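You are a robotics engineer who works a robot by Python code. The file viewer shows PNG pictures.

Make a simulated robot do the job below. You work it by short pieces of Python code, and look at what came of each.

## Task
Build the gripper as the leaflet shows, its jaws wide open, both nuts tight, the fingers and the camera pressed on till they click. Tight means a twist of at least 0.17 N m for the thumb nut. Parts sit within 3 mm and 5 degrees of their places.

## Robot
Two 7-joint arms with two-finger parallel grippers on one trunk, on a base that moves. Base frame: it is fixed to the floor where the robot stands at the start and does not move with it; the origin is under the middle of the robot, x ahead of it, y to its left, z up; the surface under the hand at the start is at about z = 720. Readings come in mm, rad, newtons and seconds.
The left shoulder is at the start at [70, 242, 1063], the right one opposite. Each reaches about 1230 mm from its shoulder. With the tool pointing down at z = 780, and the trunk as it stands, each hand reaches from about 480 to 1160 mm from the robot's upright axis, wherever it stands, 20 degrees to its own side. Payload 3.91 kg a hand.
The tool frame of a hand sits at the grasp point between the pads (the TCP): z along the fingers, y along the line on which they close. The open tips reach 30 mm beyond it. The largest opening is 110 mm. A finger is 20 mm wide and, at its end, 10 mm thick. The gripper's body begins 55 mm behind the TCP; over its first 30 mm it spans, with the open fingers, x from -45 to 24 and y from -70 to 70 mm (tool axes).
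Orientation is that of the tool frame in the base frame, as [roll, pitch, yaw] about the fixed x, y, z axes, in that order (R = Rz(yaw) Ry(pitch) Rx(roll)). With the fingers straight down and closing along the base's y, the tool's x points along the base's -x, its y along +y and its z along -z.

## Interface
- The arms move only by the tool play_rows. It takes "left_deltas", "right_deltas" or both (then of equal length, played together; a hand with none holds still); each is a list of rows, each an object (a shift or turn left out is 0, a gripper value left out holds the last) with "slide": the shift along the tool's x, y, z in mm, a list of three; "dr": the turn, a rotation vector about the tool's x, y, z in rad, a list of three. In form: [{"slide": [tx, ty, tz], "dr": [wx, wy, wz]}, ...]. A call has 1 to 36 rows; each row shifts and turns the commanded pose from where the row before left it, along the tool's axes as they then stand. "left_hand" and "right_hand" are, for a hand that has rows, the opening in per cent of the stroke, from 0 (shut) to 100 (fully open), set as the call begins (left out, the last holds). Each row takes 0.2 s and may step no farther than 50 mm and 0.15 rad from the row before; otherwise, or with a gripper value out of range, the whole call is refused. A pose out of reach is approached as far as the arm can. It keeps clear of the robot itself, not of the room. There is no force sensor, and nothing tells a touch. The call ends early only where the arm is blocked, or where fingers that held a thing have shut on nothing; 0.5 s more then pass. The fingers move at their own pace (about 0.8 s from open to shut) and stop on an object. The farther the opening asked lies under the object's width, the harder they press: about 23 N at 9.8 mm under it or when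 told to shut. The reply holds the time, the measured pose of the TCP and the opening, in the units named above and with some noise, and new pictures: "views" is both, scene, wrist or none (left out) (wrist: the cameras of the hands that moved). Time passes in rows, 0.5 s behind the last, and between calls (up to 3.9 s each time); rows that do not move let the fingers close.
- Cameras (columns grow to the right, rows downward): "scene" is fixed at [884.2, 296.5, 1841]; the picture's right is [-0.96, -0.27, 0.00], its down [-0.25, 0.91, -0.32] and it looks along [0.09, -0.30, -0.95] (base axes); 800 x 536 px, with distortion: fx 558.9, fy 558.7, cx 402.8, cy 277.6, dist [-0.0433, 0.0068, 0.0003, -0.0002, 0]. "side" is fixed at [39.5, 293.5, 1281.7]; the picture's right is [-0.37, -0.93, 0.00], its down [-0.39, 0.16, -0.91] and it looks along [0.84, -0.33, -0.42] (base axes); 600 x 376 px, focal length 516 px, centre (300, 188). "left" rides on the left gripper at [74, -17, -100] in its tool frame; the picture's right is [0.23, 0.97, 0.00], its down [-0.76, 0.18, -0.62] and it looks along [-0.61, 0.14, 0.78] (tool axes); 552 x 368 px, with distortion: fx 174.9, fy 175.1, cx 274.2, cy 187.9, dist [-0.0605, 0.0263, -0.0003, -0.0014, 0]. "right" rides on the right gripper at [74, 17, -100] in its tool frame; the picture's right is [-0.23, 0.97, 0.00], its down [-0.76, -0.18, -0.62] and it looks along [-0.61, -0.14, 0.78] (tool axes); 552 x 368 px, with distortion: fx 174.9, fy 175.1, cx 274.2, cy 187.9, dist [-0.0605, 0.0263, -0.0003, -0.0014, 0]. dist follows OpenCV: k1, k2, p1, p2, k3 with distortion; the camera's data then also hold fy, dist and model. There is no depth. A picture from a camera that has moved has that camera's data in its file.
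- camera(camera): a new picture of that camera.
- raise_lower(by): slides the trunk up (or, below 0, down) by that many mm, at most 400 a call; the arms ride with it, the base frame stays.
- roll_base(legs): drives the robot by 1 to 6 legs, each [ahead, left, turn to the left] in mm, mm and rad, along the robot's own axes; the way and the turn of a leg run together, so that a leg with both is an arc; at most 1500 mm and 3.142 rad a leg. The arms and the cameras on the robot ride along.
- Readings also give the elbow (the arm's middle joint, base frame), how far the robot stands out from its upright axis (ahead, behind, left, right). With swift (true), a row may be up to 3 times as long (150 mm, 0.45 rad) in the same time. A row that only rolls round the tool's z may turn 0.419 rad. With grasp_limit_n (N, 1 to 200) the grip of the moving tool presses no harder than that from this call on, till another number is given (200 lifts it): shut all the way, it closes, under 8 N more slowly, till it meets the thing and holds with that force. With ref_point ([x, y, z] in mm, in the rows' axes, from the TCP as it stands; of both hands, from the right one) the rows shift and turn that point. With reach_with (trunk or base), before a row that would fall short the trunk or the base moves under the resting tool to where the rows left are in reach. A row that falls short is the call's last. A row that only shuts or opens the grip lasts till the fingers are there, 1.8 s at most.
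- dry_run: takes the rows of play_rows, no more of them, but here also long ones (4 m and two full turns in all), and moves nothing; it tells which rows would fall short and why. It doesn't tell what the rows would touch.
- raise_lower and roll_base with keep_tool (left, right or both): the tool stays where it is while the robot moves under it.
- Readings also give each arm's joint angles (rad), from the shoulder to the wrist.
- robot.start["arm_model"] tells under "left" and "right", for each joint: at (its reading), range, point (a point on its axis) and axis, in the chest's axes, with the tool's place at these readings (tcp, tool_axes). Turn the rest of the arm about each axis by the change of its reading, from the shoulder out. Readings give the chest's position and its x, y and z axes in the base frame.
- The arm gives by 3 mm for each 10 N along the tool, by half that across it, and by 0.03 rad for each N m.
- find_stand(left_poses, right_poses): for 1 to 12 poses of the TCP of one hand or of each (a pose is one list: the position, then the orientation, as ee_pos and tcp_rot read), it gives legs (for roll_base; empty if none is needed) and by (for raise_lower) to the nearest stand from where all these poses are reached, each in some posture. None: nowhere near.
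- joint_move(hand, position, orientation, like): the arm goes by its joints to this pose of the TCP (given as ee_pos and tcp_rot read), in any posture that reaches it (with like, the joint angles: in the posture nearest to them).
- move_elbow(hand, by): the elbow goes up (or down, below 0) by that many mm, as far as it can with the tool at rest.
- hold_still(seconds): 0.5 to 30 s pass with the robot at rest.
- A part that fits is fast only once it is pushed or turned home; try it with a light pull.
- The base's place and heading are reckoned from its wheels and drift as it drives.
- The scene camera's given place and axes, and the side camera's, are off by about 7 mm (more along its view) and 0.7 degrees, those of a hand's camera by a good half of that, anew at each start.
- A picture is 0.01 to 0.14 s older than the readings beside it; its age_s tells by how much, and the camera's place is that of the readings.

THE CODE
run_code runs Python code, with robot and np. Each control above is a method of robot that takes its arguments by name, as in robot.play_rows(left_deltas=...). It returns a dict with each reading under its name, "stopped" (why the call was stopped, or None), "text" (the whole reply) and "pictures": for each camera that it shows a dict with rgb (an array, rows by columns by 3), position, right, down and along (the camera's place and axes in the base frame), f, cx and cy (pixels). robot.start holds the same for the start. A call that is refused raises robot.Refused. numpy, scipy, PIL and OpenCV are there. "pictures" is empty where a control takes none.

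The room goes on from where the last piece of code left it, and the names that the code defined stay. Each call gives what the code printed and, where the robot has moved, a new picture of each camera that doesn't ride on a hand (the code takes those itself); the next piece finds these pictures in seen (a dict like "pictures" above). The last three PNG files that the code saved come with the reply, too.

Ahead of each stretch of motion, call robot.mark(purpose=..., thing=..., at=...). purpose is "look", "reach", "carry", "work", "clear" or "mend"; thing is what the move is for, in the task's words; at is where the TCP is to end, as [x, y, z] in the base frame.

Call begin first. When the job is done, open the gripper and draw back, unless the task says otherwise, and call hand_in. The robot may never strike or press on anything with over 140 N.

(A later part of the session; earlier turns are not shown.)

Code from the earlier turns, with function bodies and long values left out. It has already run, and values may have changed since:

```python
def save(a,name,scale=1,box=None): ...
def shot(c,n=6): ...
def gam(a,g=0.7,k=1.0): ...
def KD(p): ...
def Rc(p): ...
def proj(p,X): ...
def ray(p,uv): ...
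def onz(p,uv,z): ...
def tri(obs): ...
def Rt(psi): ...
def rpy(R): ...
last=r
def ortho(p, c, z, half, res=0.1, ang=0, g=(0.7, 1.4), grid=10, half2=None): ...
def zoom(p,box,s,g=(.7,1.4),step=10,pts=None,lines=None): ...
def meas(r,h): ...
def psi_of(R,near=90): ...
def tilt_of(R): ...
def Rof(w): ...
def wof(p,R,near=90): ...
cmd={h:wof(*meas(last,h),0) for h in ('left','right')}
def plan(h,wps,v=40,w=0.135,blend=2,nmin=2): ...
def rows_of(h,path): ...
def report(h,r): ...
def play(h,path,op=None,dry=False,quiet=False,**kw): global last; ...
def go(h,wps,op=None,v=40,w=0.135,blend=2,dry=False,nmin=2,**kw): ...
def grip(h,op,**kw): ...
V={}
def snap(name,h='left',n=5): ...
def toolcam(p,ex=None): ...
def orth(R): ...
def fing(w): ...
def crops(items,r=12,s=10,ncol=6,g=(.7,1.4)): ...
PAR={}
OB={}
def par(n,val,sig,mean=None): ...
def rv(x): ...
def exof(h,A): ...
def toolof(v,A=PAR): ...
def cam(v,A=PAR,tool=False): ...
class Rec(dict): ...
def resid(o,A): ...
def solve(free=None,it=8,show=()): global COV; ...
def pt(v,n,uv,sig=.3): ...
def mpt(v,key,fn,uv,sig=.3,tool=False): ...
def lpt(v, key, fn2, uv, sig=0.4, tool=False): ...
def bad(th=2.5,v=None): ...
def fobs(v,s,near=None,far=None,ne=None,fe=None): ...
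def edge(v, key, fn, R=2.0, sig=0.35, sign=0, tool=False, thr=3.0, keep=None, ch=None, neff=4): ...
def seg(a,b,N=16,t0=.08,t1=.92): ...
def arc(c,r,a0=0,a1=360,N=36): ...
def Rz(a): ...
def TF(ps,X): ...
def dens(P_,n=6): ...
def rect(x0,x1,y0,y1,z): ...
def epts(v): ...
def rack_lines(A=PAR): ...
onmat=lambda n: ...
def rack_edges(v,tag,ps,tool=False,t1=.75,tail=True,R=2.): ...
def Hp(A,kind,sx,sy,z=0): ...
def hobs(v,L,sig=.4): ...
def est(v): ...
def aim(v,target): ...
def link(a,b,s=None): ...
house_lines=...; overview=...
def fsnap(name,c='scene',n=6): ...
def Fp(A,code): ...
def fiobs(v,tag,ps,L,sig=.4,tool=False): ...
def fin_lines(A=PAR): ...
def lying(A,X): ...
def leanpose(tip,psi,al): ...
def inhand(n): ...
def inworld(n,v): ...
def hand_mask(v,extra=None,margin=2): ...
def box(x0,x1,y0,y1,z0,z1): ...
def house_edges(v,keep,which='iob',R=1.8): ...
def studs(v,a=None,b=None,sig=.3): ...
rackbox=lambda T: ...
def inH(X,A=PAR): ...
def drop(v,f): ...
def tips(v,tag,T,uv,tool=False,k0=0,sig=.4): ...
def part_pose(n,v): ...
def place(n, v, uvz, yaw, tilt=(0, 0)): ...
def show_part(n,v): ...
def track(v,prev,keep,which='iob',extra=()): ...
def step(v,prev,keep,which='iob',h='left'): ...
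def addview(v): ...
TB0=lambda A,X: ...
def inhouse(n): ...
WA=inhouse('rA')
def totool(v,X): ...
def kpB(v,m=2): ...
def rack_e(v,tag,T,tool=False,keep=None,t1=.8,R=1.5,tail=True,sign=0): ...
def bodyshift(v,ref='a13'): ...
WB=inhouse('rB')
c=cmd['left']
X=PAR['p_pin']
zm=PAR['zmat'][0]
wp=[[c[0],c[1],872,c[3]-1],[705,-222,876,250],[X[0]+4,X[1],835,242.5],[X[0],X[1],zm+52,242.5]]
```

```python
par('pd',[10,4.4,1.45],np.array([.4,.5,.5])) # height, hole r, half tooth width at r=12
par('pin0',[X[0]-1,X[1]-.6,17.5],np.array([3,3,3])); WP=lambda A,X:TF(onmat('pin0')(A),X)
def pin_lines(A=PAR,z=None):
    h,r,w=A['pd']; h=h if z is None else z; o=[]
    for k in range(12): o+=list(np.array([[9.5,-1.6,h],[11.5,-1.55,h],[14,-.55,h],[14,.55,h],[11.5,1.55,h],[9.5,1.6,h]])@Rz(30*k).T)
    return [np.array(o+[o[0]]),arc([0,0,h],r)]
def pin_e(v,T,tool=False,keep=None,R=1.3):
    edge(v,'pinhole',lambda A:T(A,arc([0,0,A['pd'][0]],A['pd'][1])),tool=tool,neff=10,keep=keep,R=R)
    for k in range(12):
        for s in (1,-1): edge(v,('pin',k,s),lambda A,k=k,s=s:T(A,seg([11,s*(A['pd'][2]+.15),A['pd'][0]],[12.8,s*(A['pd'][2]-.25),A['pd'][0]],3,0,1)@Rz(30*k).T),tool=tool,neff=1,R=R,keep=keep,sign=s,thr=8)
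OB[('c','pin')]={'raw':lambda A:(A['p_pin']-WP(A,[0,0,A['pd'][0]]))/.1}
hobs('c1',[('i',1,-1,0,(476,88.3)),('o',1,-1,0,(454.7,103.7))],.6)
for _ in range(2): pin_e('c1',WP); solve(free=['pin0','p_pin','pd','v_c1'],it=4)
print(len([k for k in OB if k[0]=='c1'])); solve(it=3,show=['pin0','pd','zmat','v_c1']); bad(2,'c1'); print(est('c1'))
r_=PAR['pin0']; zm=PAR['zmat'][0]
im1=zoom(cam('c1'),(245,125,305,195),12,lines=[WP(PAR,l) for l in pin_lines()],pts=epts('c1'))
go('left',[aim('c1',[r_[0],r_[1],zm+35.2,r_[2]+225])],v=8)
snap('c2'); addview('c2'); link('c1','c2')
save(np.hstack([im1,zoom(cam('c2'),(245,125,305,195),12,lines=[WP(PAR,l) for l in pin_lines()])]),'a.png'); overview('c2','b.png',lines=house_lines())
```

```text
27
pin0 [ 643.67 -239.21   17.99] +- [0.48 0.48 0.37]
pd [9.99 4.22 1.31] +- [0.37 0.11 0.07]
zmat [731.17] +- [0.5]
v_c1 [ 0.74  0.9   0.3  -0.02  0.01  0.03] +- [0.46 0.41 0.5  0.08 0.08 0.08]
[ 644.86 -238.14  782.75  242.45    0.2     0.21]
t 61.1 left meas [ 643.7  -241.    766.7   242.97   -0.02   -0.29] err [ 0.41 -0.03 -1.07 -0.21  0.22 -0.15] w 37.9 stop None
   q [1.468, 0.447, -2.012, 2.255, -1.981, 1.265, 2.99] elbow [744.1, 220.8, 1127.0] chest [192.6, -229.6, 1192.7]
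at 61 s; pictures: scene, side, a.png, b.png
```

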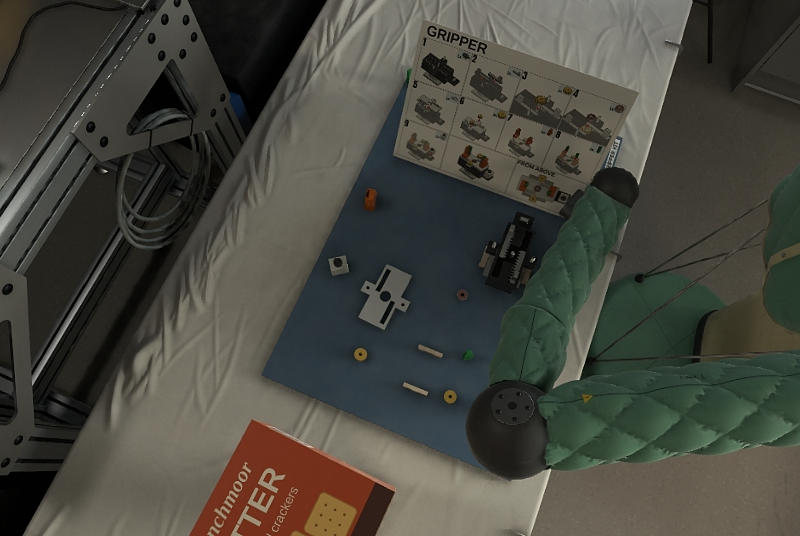

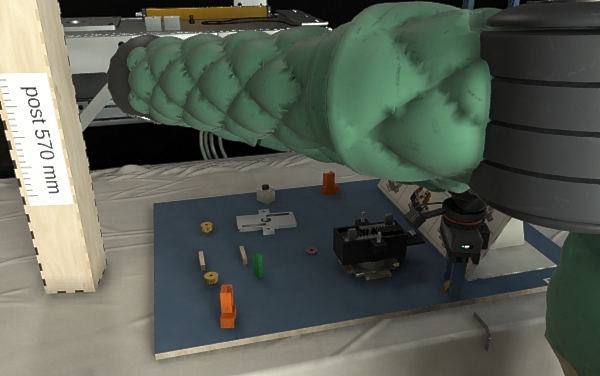

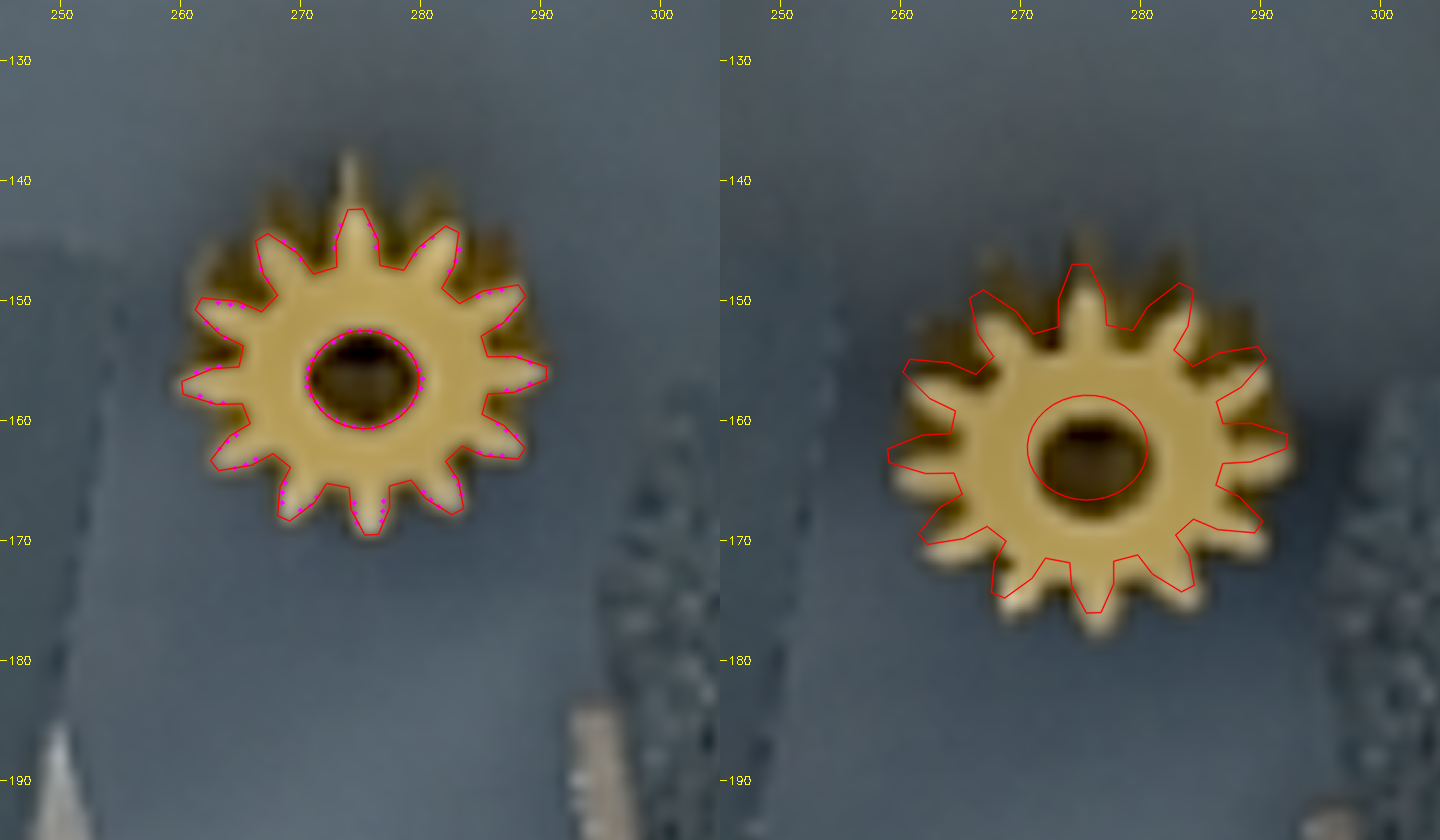

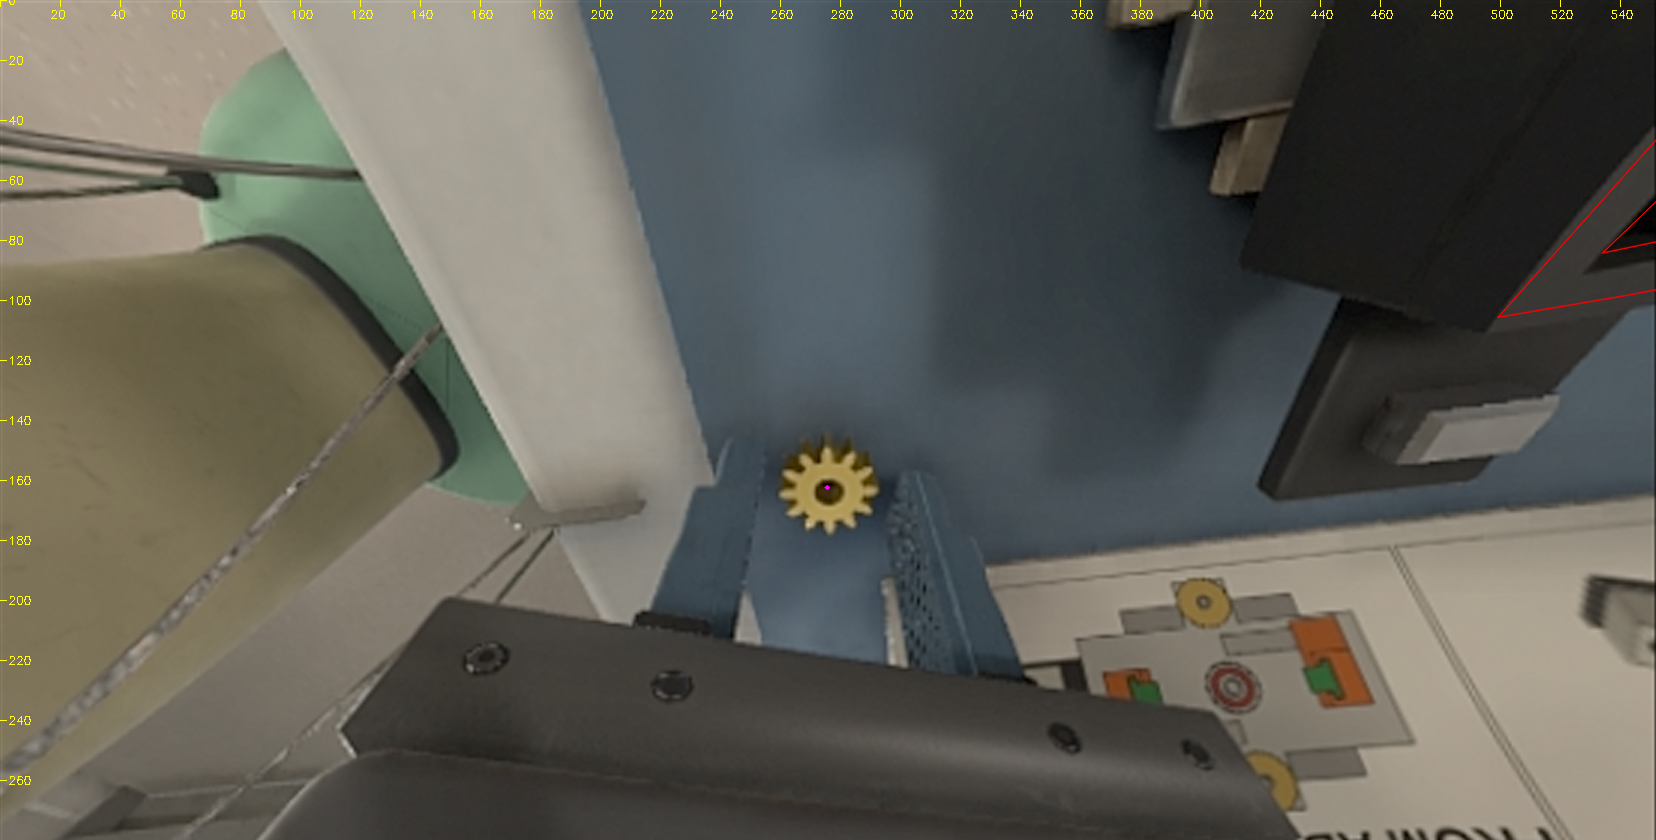

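```python
hobs('c2',[('i',1,-1,0,(527.7,91)),('o',1,-1,0,(495,111))],.8)
PAR['v_c2'][:3]=toolof('c1')[0]+V['c2']['cmd'][:3]-V['c1']['cmd'][:3]-V['c2']['t0']
for _ in range(2): pin_e('c2',WP); solve(free=['pin0','p_pin','pd','v_c1','v_c2'],it=4)
print(est('c2'),PAR['pin0'],PAR['zmat'])
grip('left',0); snap('c3'); addview('c3'); link('c2','c3',.2)
par('gP',[0,0,-35.2,15,0,0],np.array([3,.15,2,1.5,.4,.4])); TP=inhand('gP')
OB[('c','gPmat')]={'raw':lambda A:(inworld('gP','c3')(A,[[-10,0,0],[10,0,0]])[:,2]-A['zmat'][0])/.2}
pin_e('c3',TP,True,hand_mask('c3',margin=0)); solve(free=['gP','v_c3'],show=['gP'])
rk=PAR['rk']; gapu=np.mean([PAR['rB'][0],-PAR['rA'][0]])+rk[9]+1.5*2*np.pi; ang=-np.degrees(gapu/12); print(gapu,ang)
c=cmd['left']; T=PAR['H'][:3]; ps=PAR['H'][3]+360+ang-PAR['gP'][3]
if 24<last['left_gripper_width']<29:
    robot.mark(purpose="carry",thing="pinion",at=(T+[0,0,31]).tolist())
    wp=[[c[0]+5,c[1]+3,845,c[3]],[690,-205,876,245],[T[0],T[1],876,ps],aim('b7',[T[0],T[1],T[2]+35.2+9,ps])]
    go('left',wp,v=[22,25,25,11]); snap('c4'); addview('c4')
    def kpH(v,m=2,extra=()): return hand_mask(v,[totool(v,T(PAR,b)) for T in (WA,WB) for b in (box(-59,14,-9.5,4.5,0,10.5),box(-7,7,-4,4,0,33))]+list(extra),m)
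    RL=lambda:[(T(PAR,l),(0,255,255)) for l in rack_lines() for T in (WA,WB)]
    overview('c4'); save(zoom(cam('c4'),(195,70,365,230),8,lines=house_lines()+RL()+[(inworld('gP','c4')(PAR,l),(0,255,0)) for l in pin_lines()],g=(.55,1.6)),'b.png')
```

```text
[ 643.7  -239.05  767.5   243.01   -0.08   -0.3 ] [ 643.66 -239.26   18.11] [731.17]
t 61.9 left meas [ 643.3  -241.    766.4   242.97    0.03   -0.18] err [ 0.01 -0.03 -1.37 -0.21  0.27 -0.05] w 25.7 stop None
   q [1.468, 0.447, -2.012, 2.255, -1.981, 1.265, 2.99] elbow [744.1, 220.8, 1127.0] chest [192.6, -229.6, 1192.7]
gP [  0.14   0.04 -36.27  15.16  -0.09  -0.02] +- [0.18 0.09 0.23 0.38 0.36 0.35]
-0.8445500685830076 4.032429543107547
t 65.3 left meas [ 770.2  -140.1   845.7   251.68    0.14    0.05] err [-2.43  2.27 -2.57 -0.37  0.17 -0.02] w 25.7 stop None
   q [1.609, 0.681, -1.937, 2.164, -1.752, 1.272, 2.754] elbow [689.7, 331.9, 1197.5] chest [192.4, -229.0, 1191.5]
at 65 s; pictures: scene, side, a.png, b.png
```

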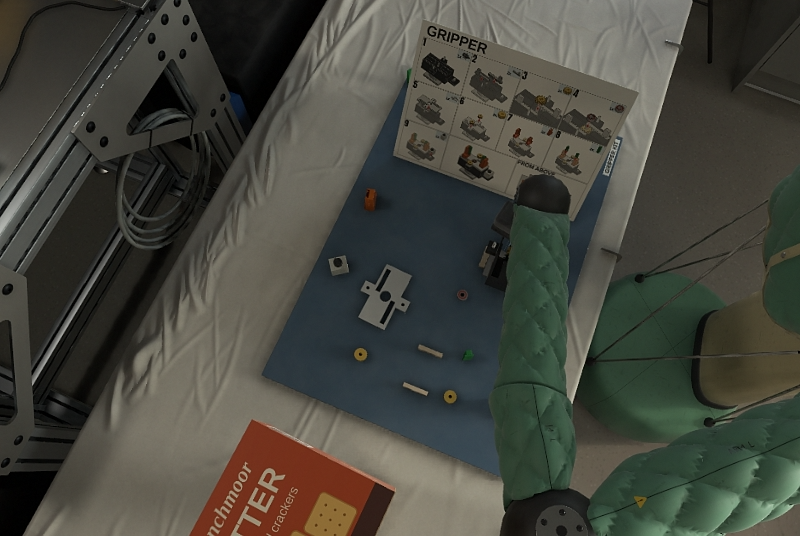

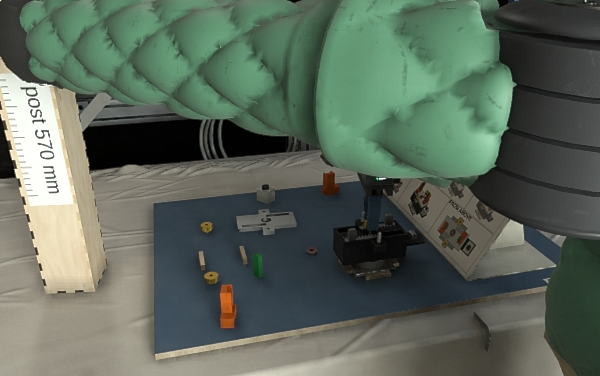

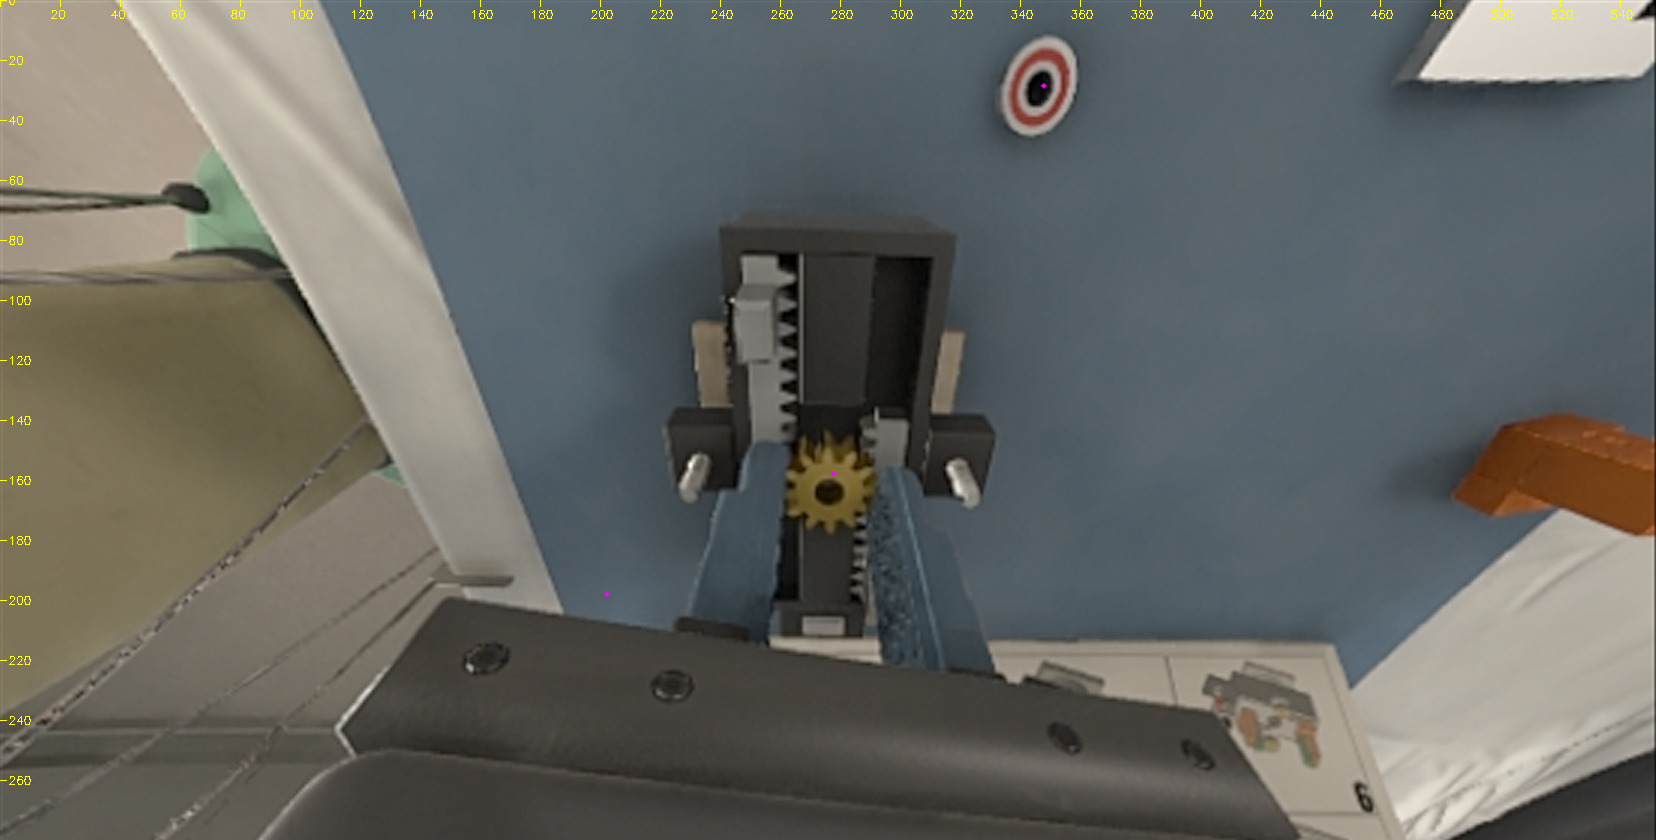

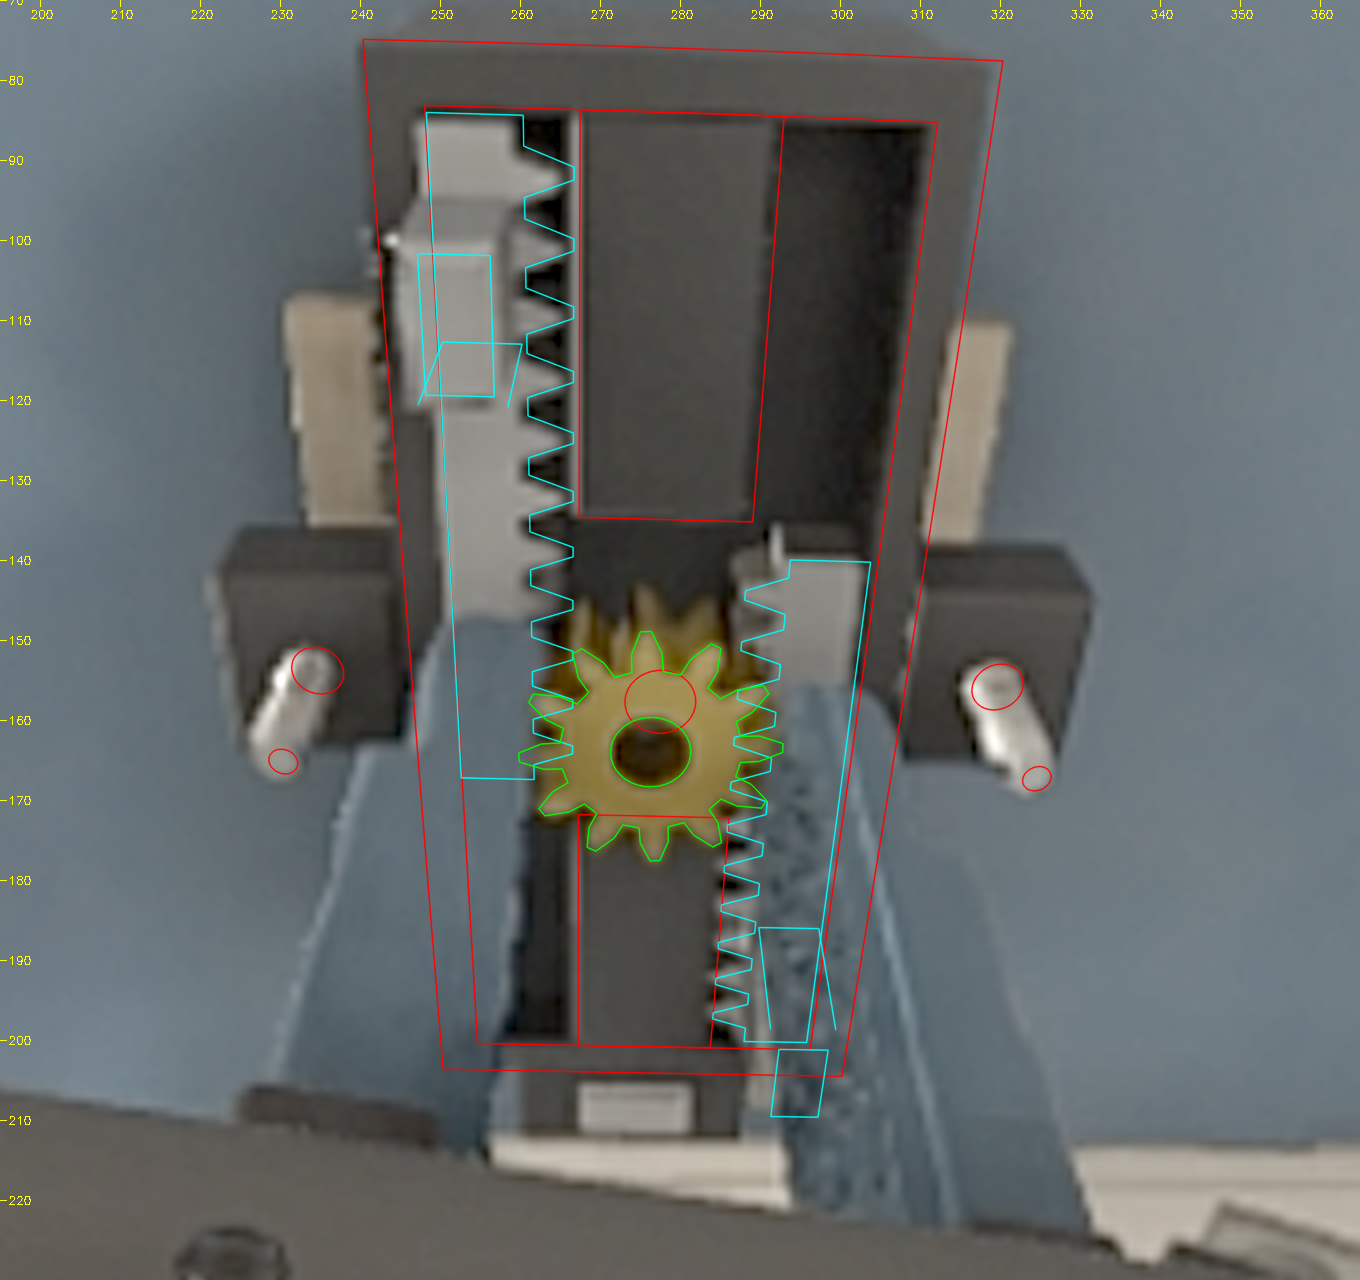

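```python
pinbox=[TP(PAR,np.vstack([arc([0,0,0],14),arc([0,0,10],14)]))]
pt('c4','bearing',(346.4,29.8),.4); studs('c4',(323.4,167.5),(229.5,165.5),.4)
mpt('c4','postA',lambda A:WA(A,[0,0,A['rk'][8]]),(251.3,111.5),.5)
solve(free=['v_c4'])
for _ in range(2):
    house_edges('c4',kpH('c4',2,pinbox)); 
    edge('c4','blockend',lambda A:seg(Hp(A,'b',-1,1),Hp(A,'b',-1,-1)),neff=3,thr=2)
    edge('c4','rAback',lambda A:WA(A,seg((-32,A['rk'][2],A['rk'][5]),(-16,A['rk'][2],A['rk'][5]))),neff=3)
    edge('c4','rAend',lambda A:WA(A,seg((A['rk'][1],-4,A['rk'][5]),(A['rk'][1],4,A['rk'][5]))),neff=3)
    edge('c4','rBtail',lambda A:WB(A,seg((A['rk'][0],-3,A['rk'][5]),(A['rk'][0],4,A['rk'][5]))),neff=3)
    pin_e('c4',TP,True,hand_mask('c4',margin=0))
    solve(free=['v_c4','gP'])
solve(it=3,show=['H','hd','sh','stud','gP','rA','rB','rk','zmat','exleft','v_c4']); bad(1.6,'c4'); show_part('gP','c4')
save(zoom(cam('c4'),(210,70,345,215),9,lines=house_lines()+RL()+[(inworld('gP','c4')(PAR,l),(0,255,0)) for l in pin_lines()+pin_lines(z=0)],pts=epts('c4'),g=(.55,1.6)),'b.png')
```

```text
H [ 771.93 -142.11  802.9   -96.93] +- [0.23 0.23 0.47 0.07]
hd [58.15 23.67 63.3  28.87 19.21  9.4  12.17] +- [0.12 0.05 0.16 0.07 0.18 0.04 0.67]
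sh [5.84 4.  ] +- [0.46 0.5 ]
stud [39.69 20.49  3.  ] +- [0.17 0.39 0.3 ]
gP [ -0.05   0.01 -35.93  15.14  -0.09  -0.02] +- [0.35 0.1  0.57 0.29 0.36 0.34]
rA [-44.01 -19.23 179.84] +- [0.25 0.17 0.21]
rB [43.93 18.69  0.22] +- [0.32 0.21 0.26]
rk [-58.71  12.98   4.49  -4.5   -9.19  10.5    7.21   4.    32.71 -54.27] +- [0.17 0.21 0.12 1.   0.13 0.25 0.2  1.   0.31 0.16]
zmat [731.21] +- [0.48]
exleft [ 0.32 -1.83 -2.63 -0.14 -0.04  0.23] +- [0.22 0.14 0.37 0.05 0.07 0.06]
v_c4 [ 0.78  0.06  0.35 -0.01 -0.01  0.04] +- [0.26 0.31 0.34 0.08 0.08 0.07]
('c4', ('pin', 1, 1)) [ 0.81 -0.49]
gP c4 uvz [-0.98 -0.47  8.39] yaw 3.81 z axis (deg) [0.12 0.16]
at 65 s; pictures: b.png
```

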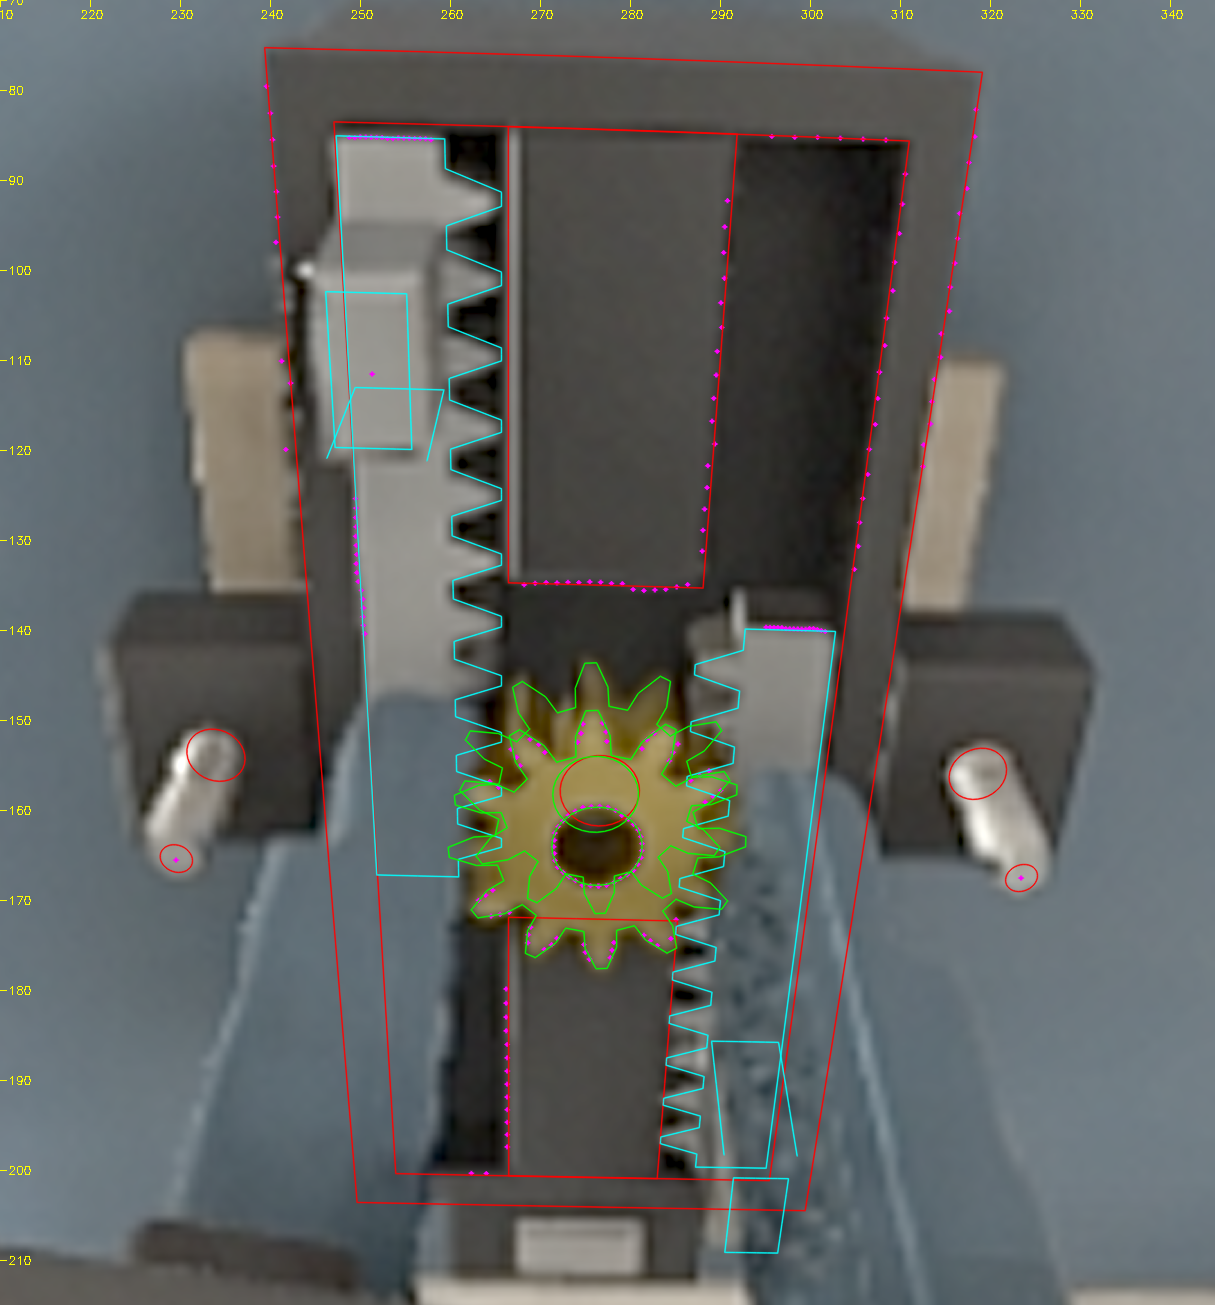

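```python
def more_e(v):
    edge(v,'blockend',lambda A:seg(Hp(A,'b',-1,1),Hp(A,'b',-1,-1)),neff=3,thr=2)
    edge(v,'rAback',lambda A:WA(A,seg((-32,A['rk'][2],A['rk'][5]),(-16,A['rk'][2],A['rk'][5]))),neff=3)
    edge(v,'rAend',lambda A:WA(A,seg((A['rk'][1],-4,A['rk'][5]),(A['rk'][1],4,A['rk'][5]))),neff=3)
    edge(v,'rBtail',lambda A:WB(A,seg((A['rk'][0],-3,A['rk'][5]),(A['rk'][0],4,A['rk'][5]))),neff=3)
    solve(free=['v_'+v])
go('left',[place('gP','c4',[0,0,7.3],4.6),place('gP','c4',[0,0,2],4.6)],v=[1,2])
step('c5','c4',kpH('c4',4,pinbox)); more_e('c5'); show_part('gP','c5')
def pinshow(v): return zoom(cam(v),(215,115,340,195),10,lines=house_lines()+[(inworld('gP',v)(PAR,l),(0,255,0)) for l in pin_lines()],g=(.55,1.6))
save(pinshow('c5'),'b.png')
```

```text
t 66.8 left meas [ 771.   -141.6   840.7   252.76   -0.21    0.28] err [-1.89  1.71 -1.19 -0.07 -0.04  0.35] w 25.7 stop None
   q [1.595, 0.679, -1.936, 2.155, -1.759, 1.264, 2.768] elbow [689.5, 333.3, 1192.0] chest [192.1, -229.1, 1191.5]
seen move [ 1.48  1.03 -6.1 ] asked [ 0.9   0.37 -6.39]
gP c5 uvz [0.78 0.51 2.1 ] yaw 4.78 z axis (deg) [-0.31  0.3 ]
at 67 s; pictures: scene, side, b.png
```

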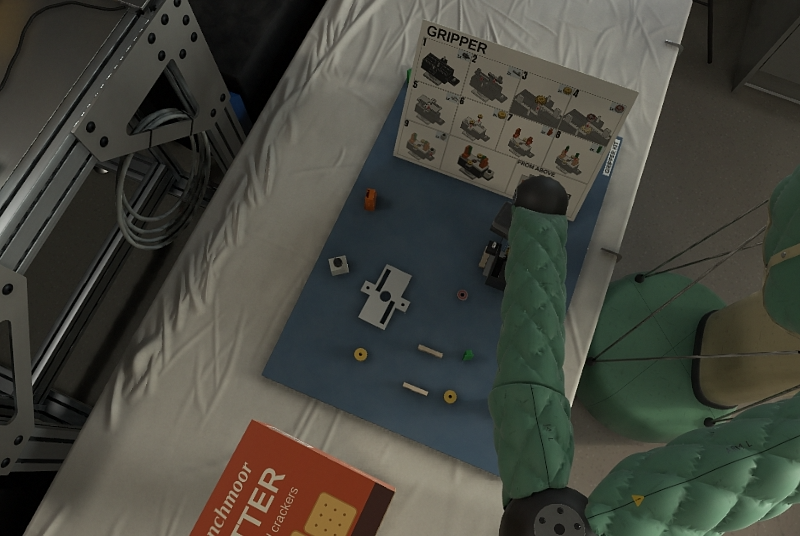

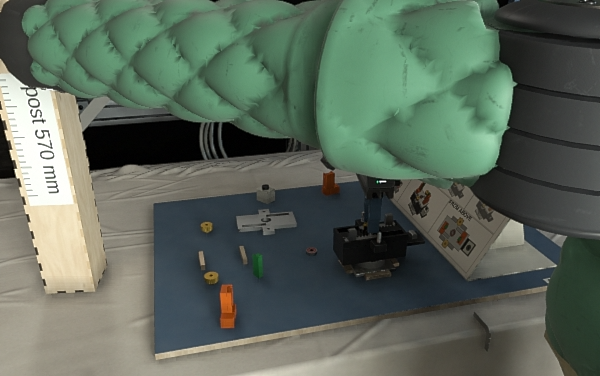

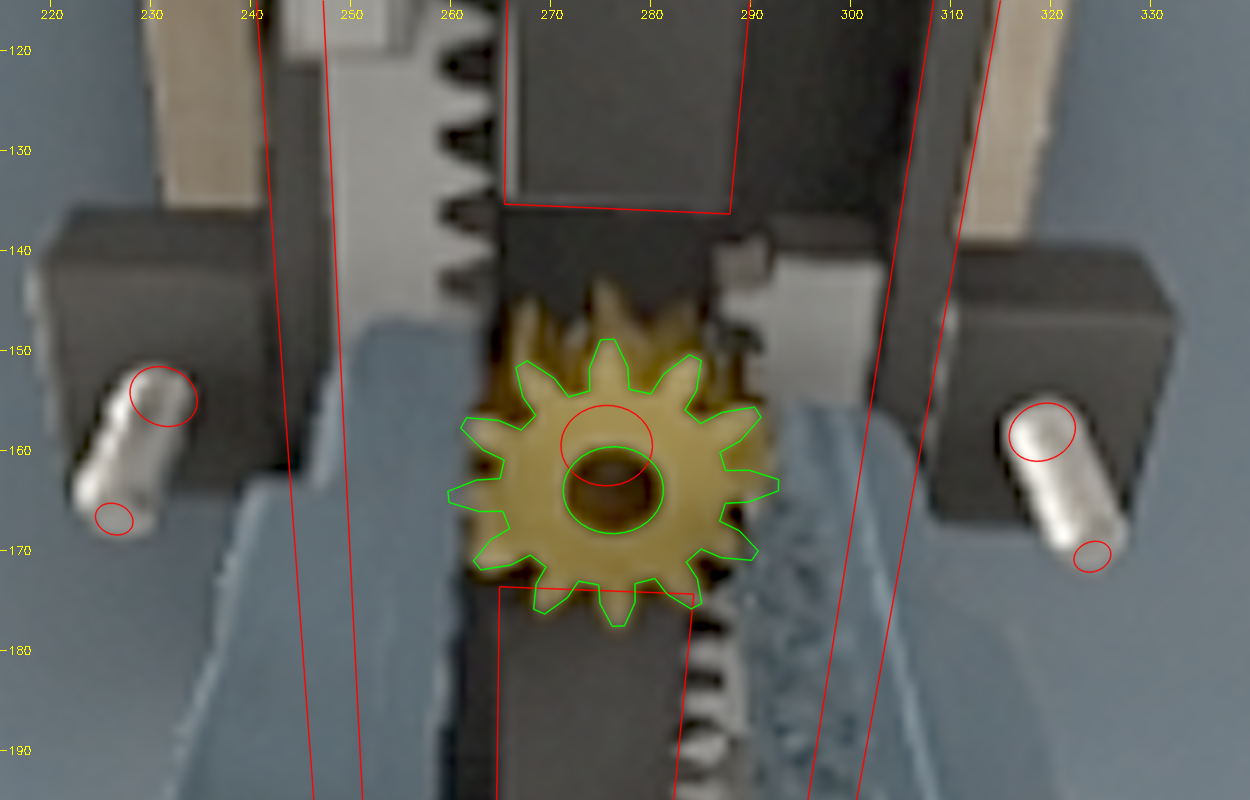

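```python
tg=cmd['left'].copy(); tg[:3]+=Rz(PAR['H'][3])@[-.3,-.2,-7.3]
go('left',[tg],v=2)
step('c6','c5',kpH('c5',4,pinbox)); more_e('c6'); show_part('gP','c6')
save(pinshow('c6'),'b.png')
```

```text
t 68.0 left meas [ 771.1  -142.    835.    252.82   -0.28   -0.31] err [-1.63  0.99  0.41 -0.01 -0.11 -0.24] w 25.8 stop None
   q [1.588, 0.679, -1.939, 2.154, -1.775, 1.26, 2.772] elbow [689.7, 328.9, 1189.5] chest [191.4, -227.9, 1192.2]
seen move [ 0.02 -0.32 -4.96] asked [-0.3 -0.2 -7.3]
gP c6 uvz [ 0.67  0.51 -2.8 ] yaw 4.85 z axis (deg) [-0.26 -0.23]
at 68 s; pictures: scene, side, b.png
```

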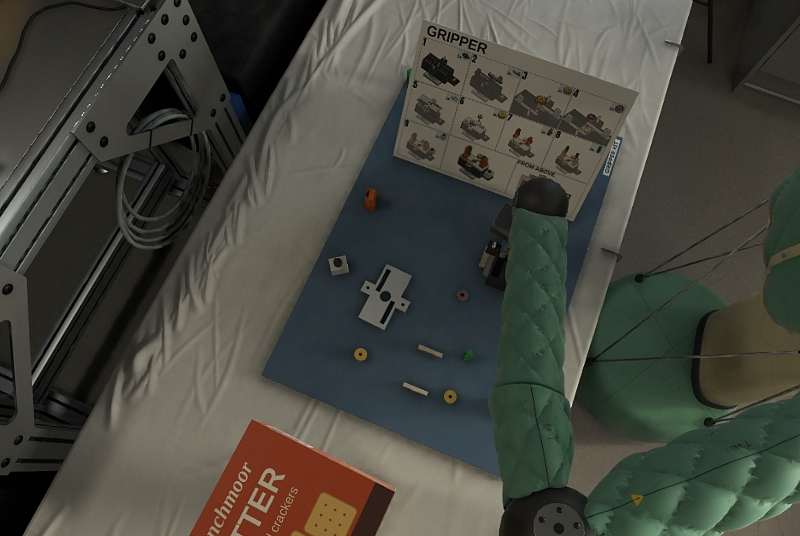

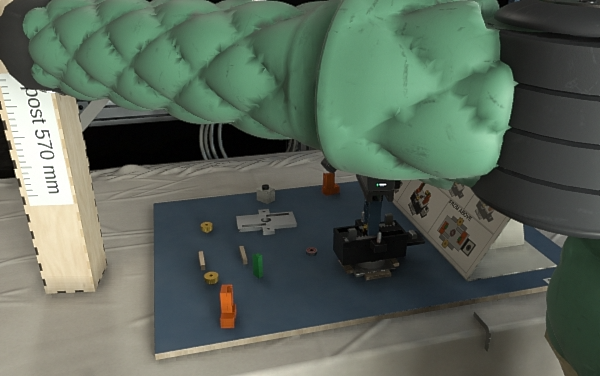

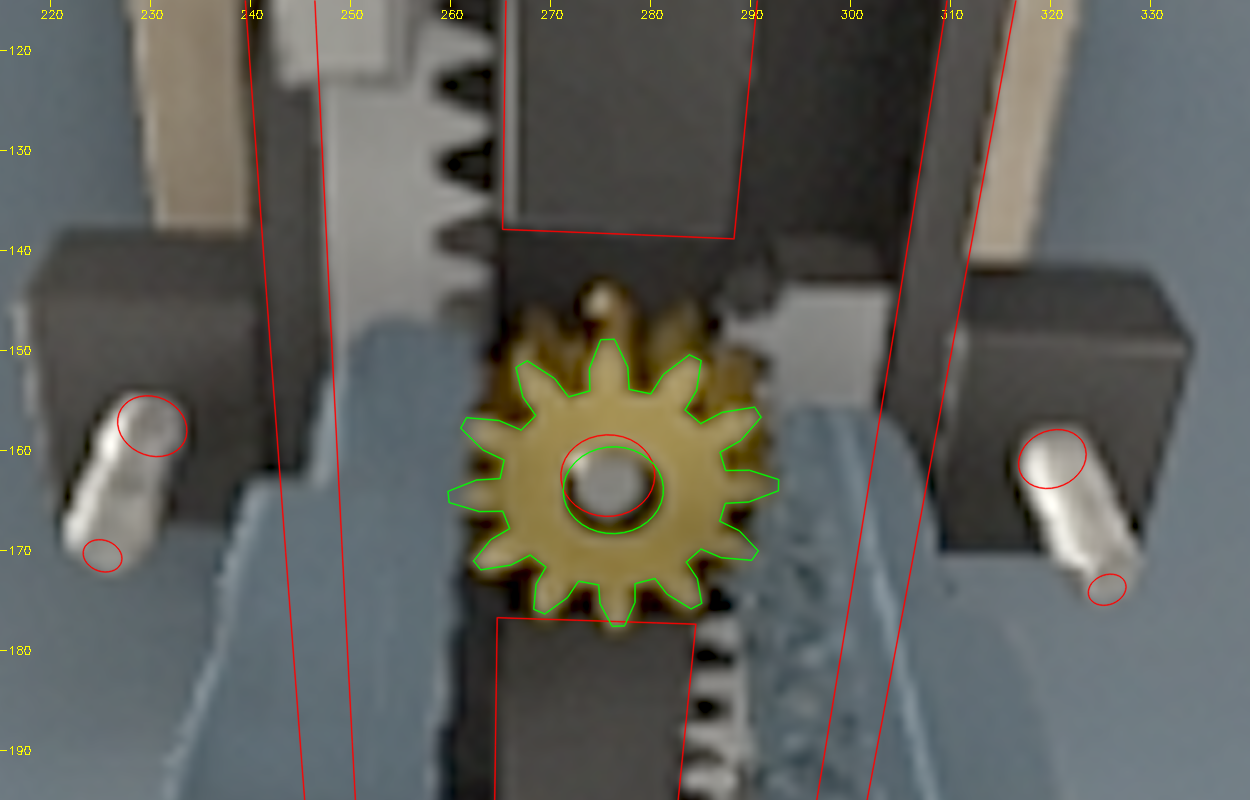

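```python
robot.mark(purpose="work",thing="pinion (mesh with the racks)",at=cmd['left'][:3].tolist())
c=cmd['left'].copy(); RH=Rz(PAR['H'][3])
def rel(c,d,dpsi=0): q=c.copy(); q[:3]+=RH@np.array(d,float); q[3]+=dpsi; return q
play('left',np.array([rel(c,[-.2,-.4,1.7]),rel(c,[-.4,-.8,1.9],-1.5),rel(c,[-.4,-.8,1.7],-3),rel(c,[-.4,-.8,1.5],0),rel(c,[-.4,-.8,1.3],2.5),rel(c,[-.4,-.8,.7],0),rel(c,[-.4,-.7,0],-.8)]))
step('c7','c6',kpH('c6',4,pinbox)); more_e('c7'); show_part('gP','c7')
save(pinshow('c7'),'b.png')
```

```text
t 69.9 left meas [ 771.7  -141.9   832.8   252.13    0.03   -0.47] err [-0.38  0.61 -1.79  0.1   0.2  -0.4 ] w 25.7 stop None
   q [1.59, 0.674, -1.95, 2.155, -1.784, 1.257, 2.766] elbow [692.2, 328.2, 1188.8] chest [193.7, -229.0, 1193.5]
seen move [-0.1  -0.46 -3.13] asked [-0.4 -0.7  0. ]
gP c7 uvz [ 0.34  0.09 -5.8 ] yaw 4.18 z axis (deg) [ 0.06 -0.3 ]
at 70 s; pictures: scene, side, b.png
```

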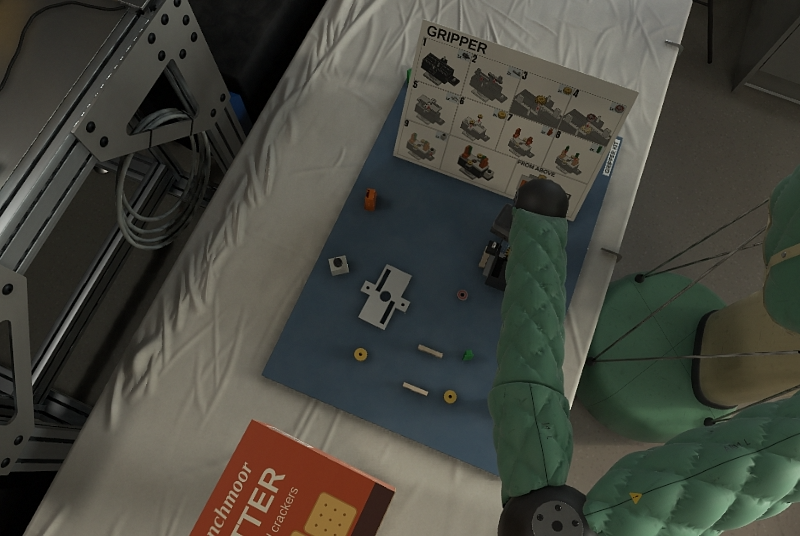

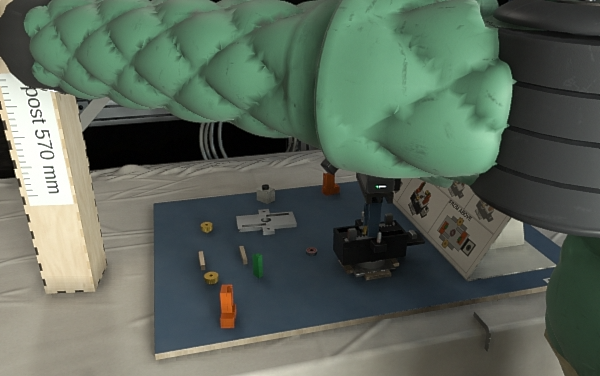

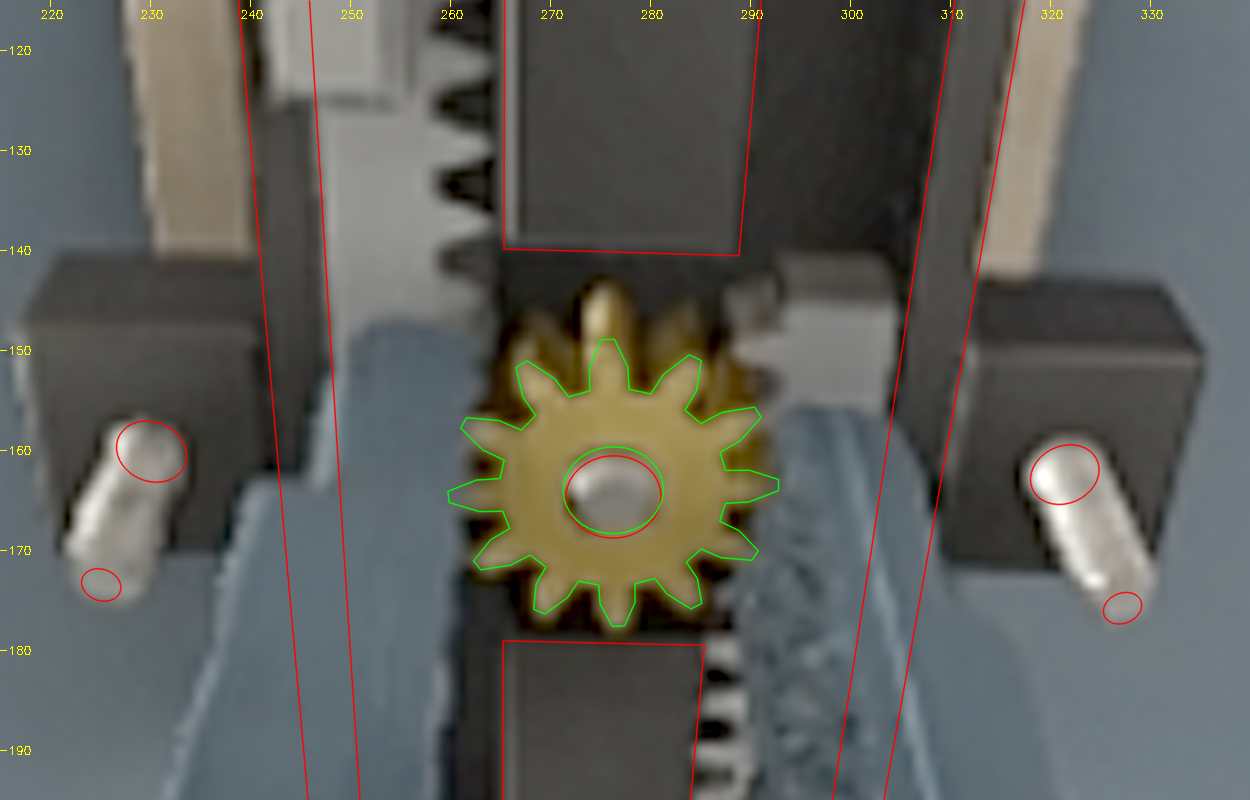

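```python
robot.mark(purpose="clear",thing="pinion",at=(cmd['left'][:3]+[0,0,40]).tolist())
grip('left',34)
step('c8','c7',kpH('c7',7,pinbox)); more_e('c8')
par('pinH',[0,0,-11.4,4.2],np.array([.25,.25,3,3])); WPH=lambda A,X:TF(A['H'],TF(A['pinH'],X))
for _ in range(2): pin_e('c8',WPH,False,hand_mask('c8',margin=0)); solve(free=['pinH'])
print(PAR['pinH'],COV['pinH'])
save(zoom(cam('c8'),(215,75,340,205),10,lines=house_lines()+RL()+[(WPH(PAR,l),(0,255,0)) for l in pin_lines()],g=(.55,1.6)),'b.png')
print(PAR['p_bearing'])
```

```text
t 70.6 left meas [ 771.5  -142.    832.7   252.13    0.19   -0.34] err [-0.58  0.51 -1.89  0.1   0.36 -0.27] w 33.8 stop None
   q [1.592, 0.672, -1.95, 2.154, -1.78, 1.258, 2.766] elbow [694.8, 328.3, 1189.6] chest [193.7, -228.9, 1193.5]
seen move [ 0.12 -0.19 -0.01] asked [0. 0. 0.]
[ -0.01   0.32 -11.24   4.04] [0.24 0.08 0.46 0.35]
[844.73 -54.11 739.14]
at 71 s; pictures: scene, side, b.png
```

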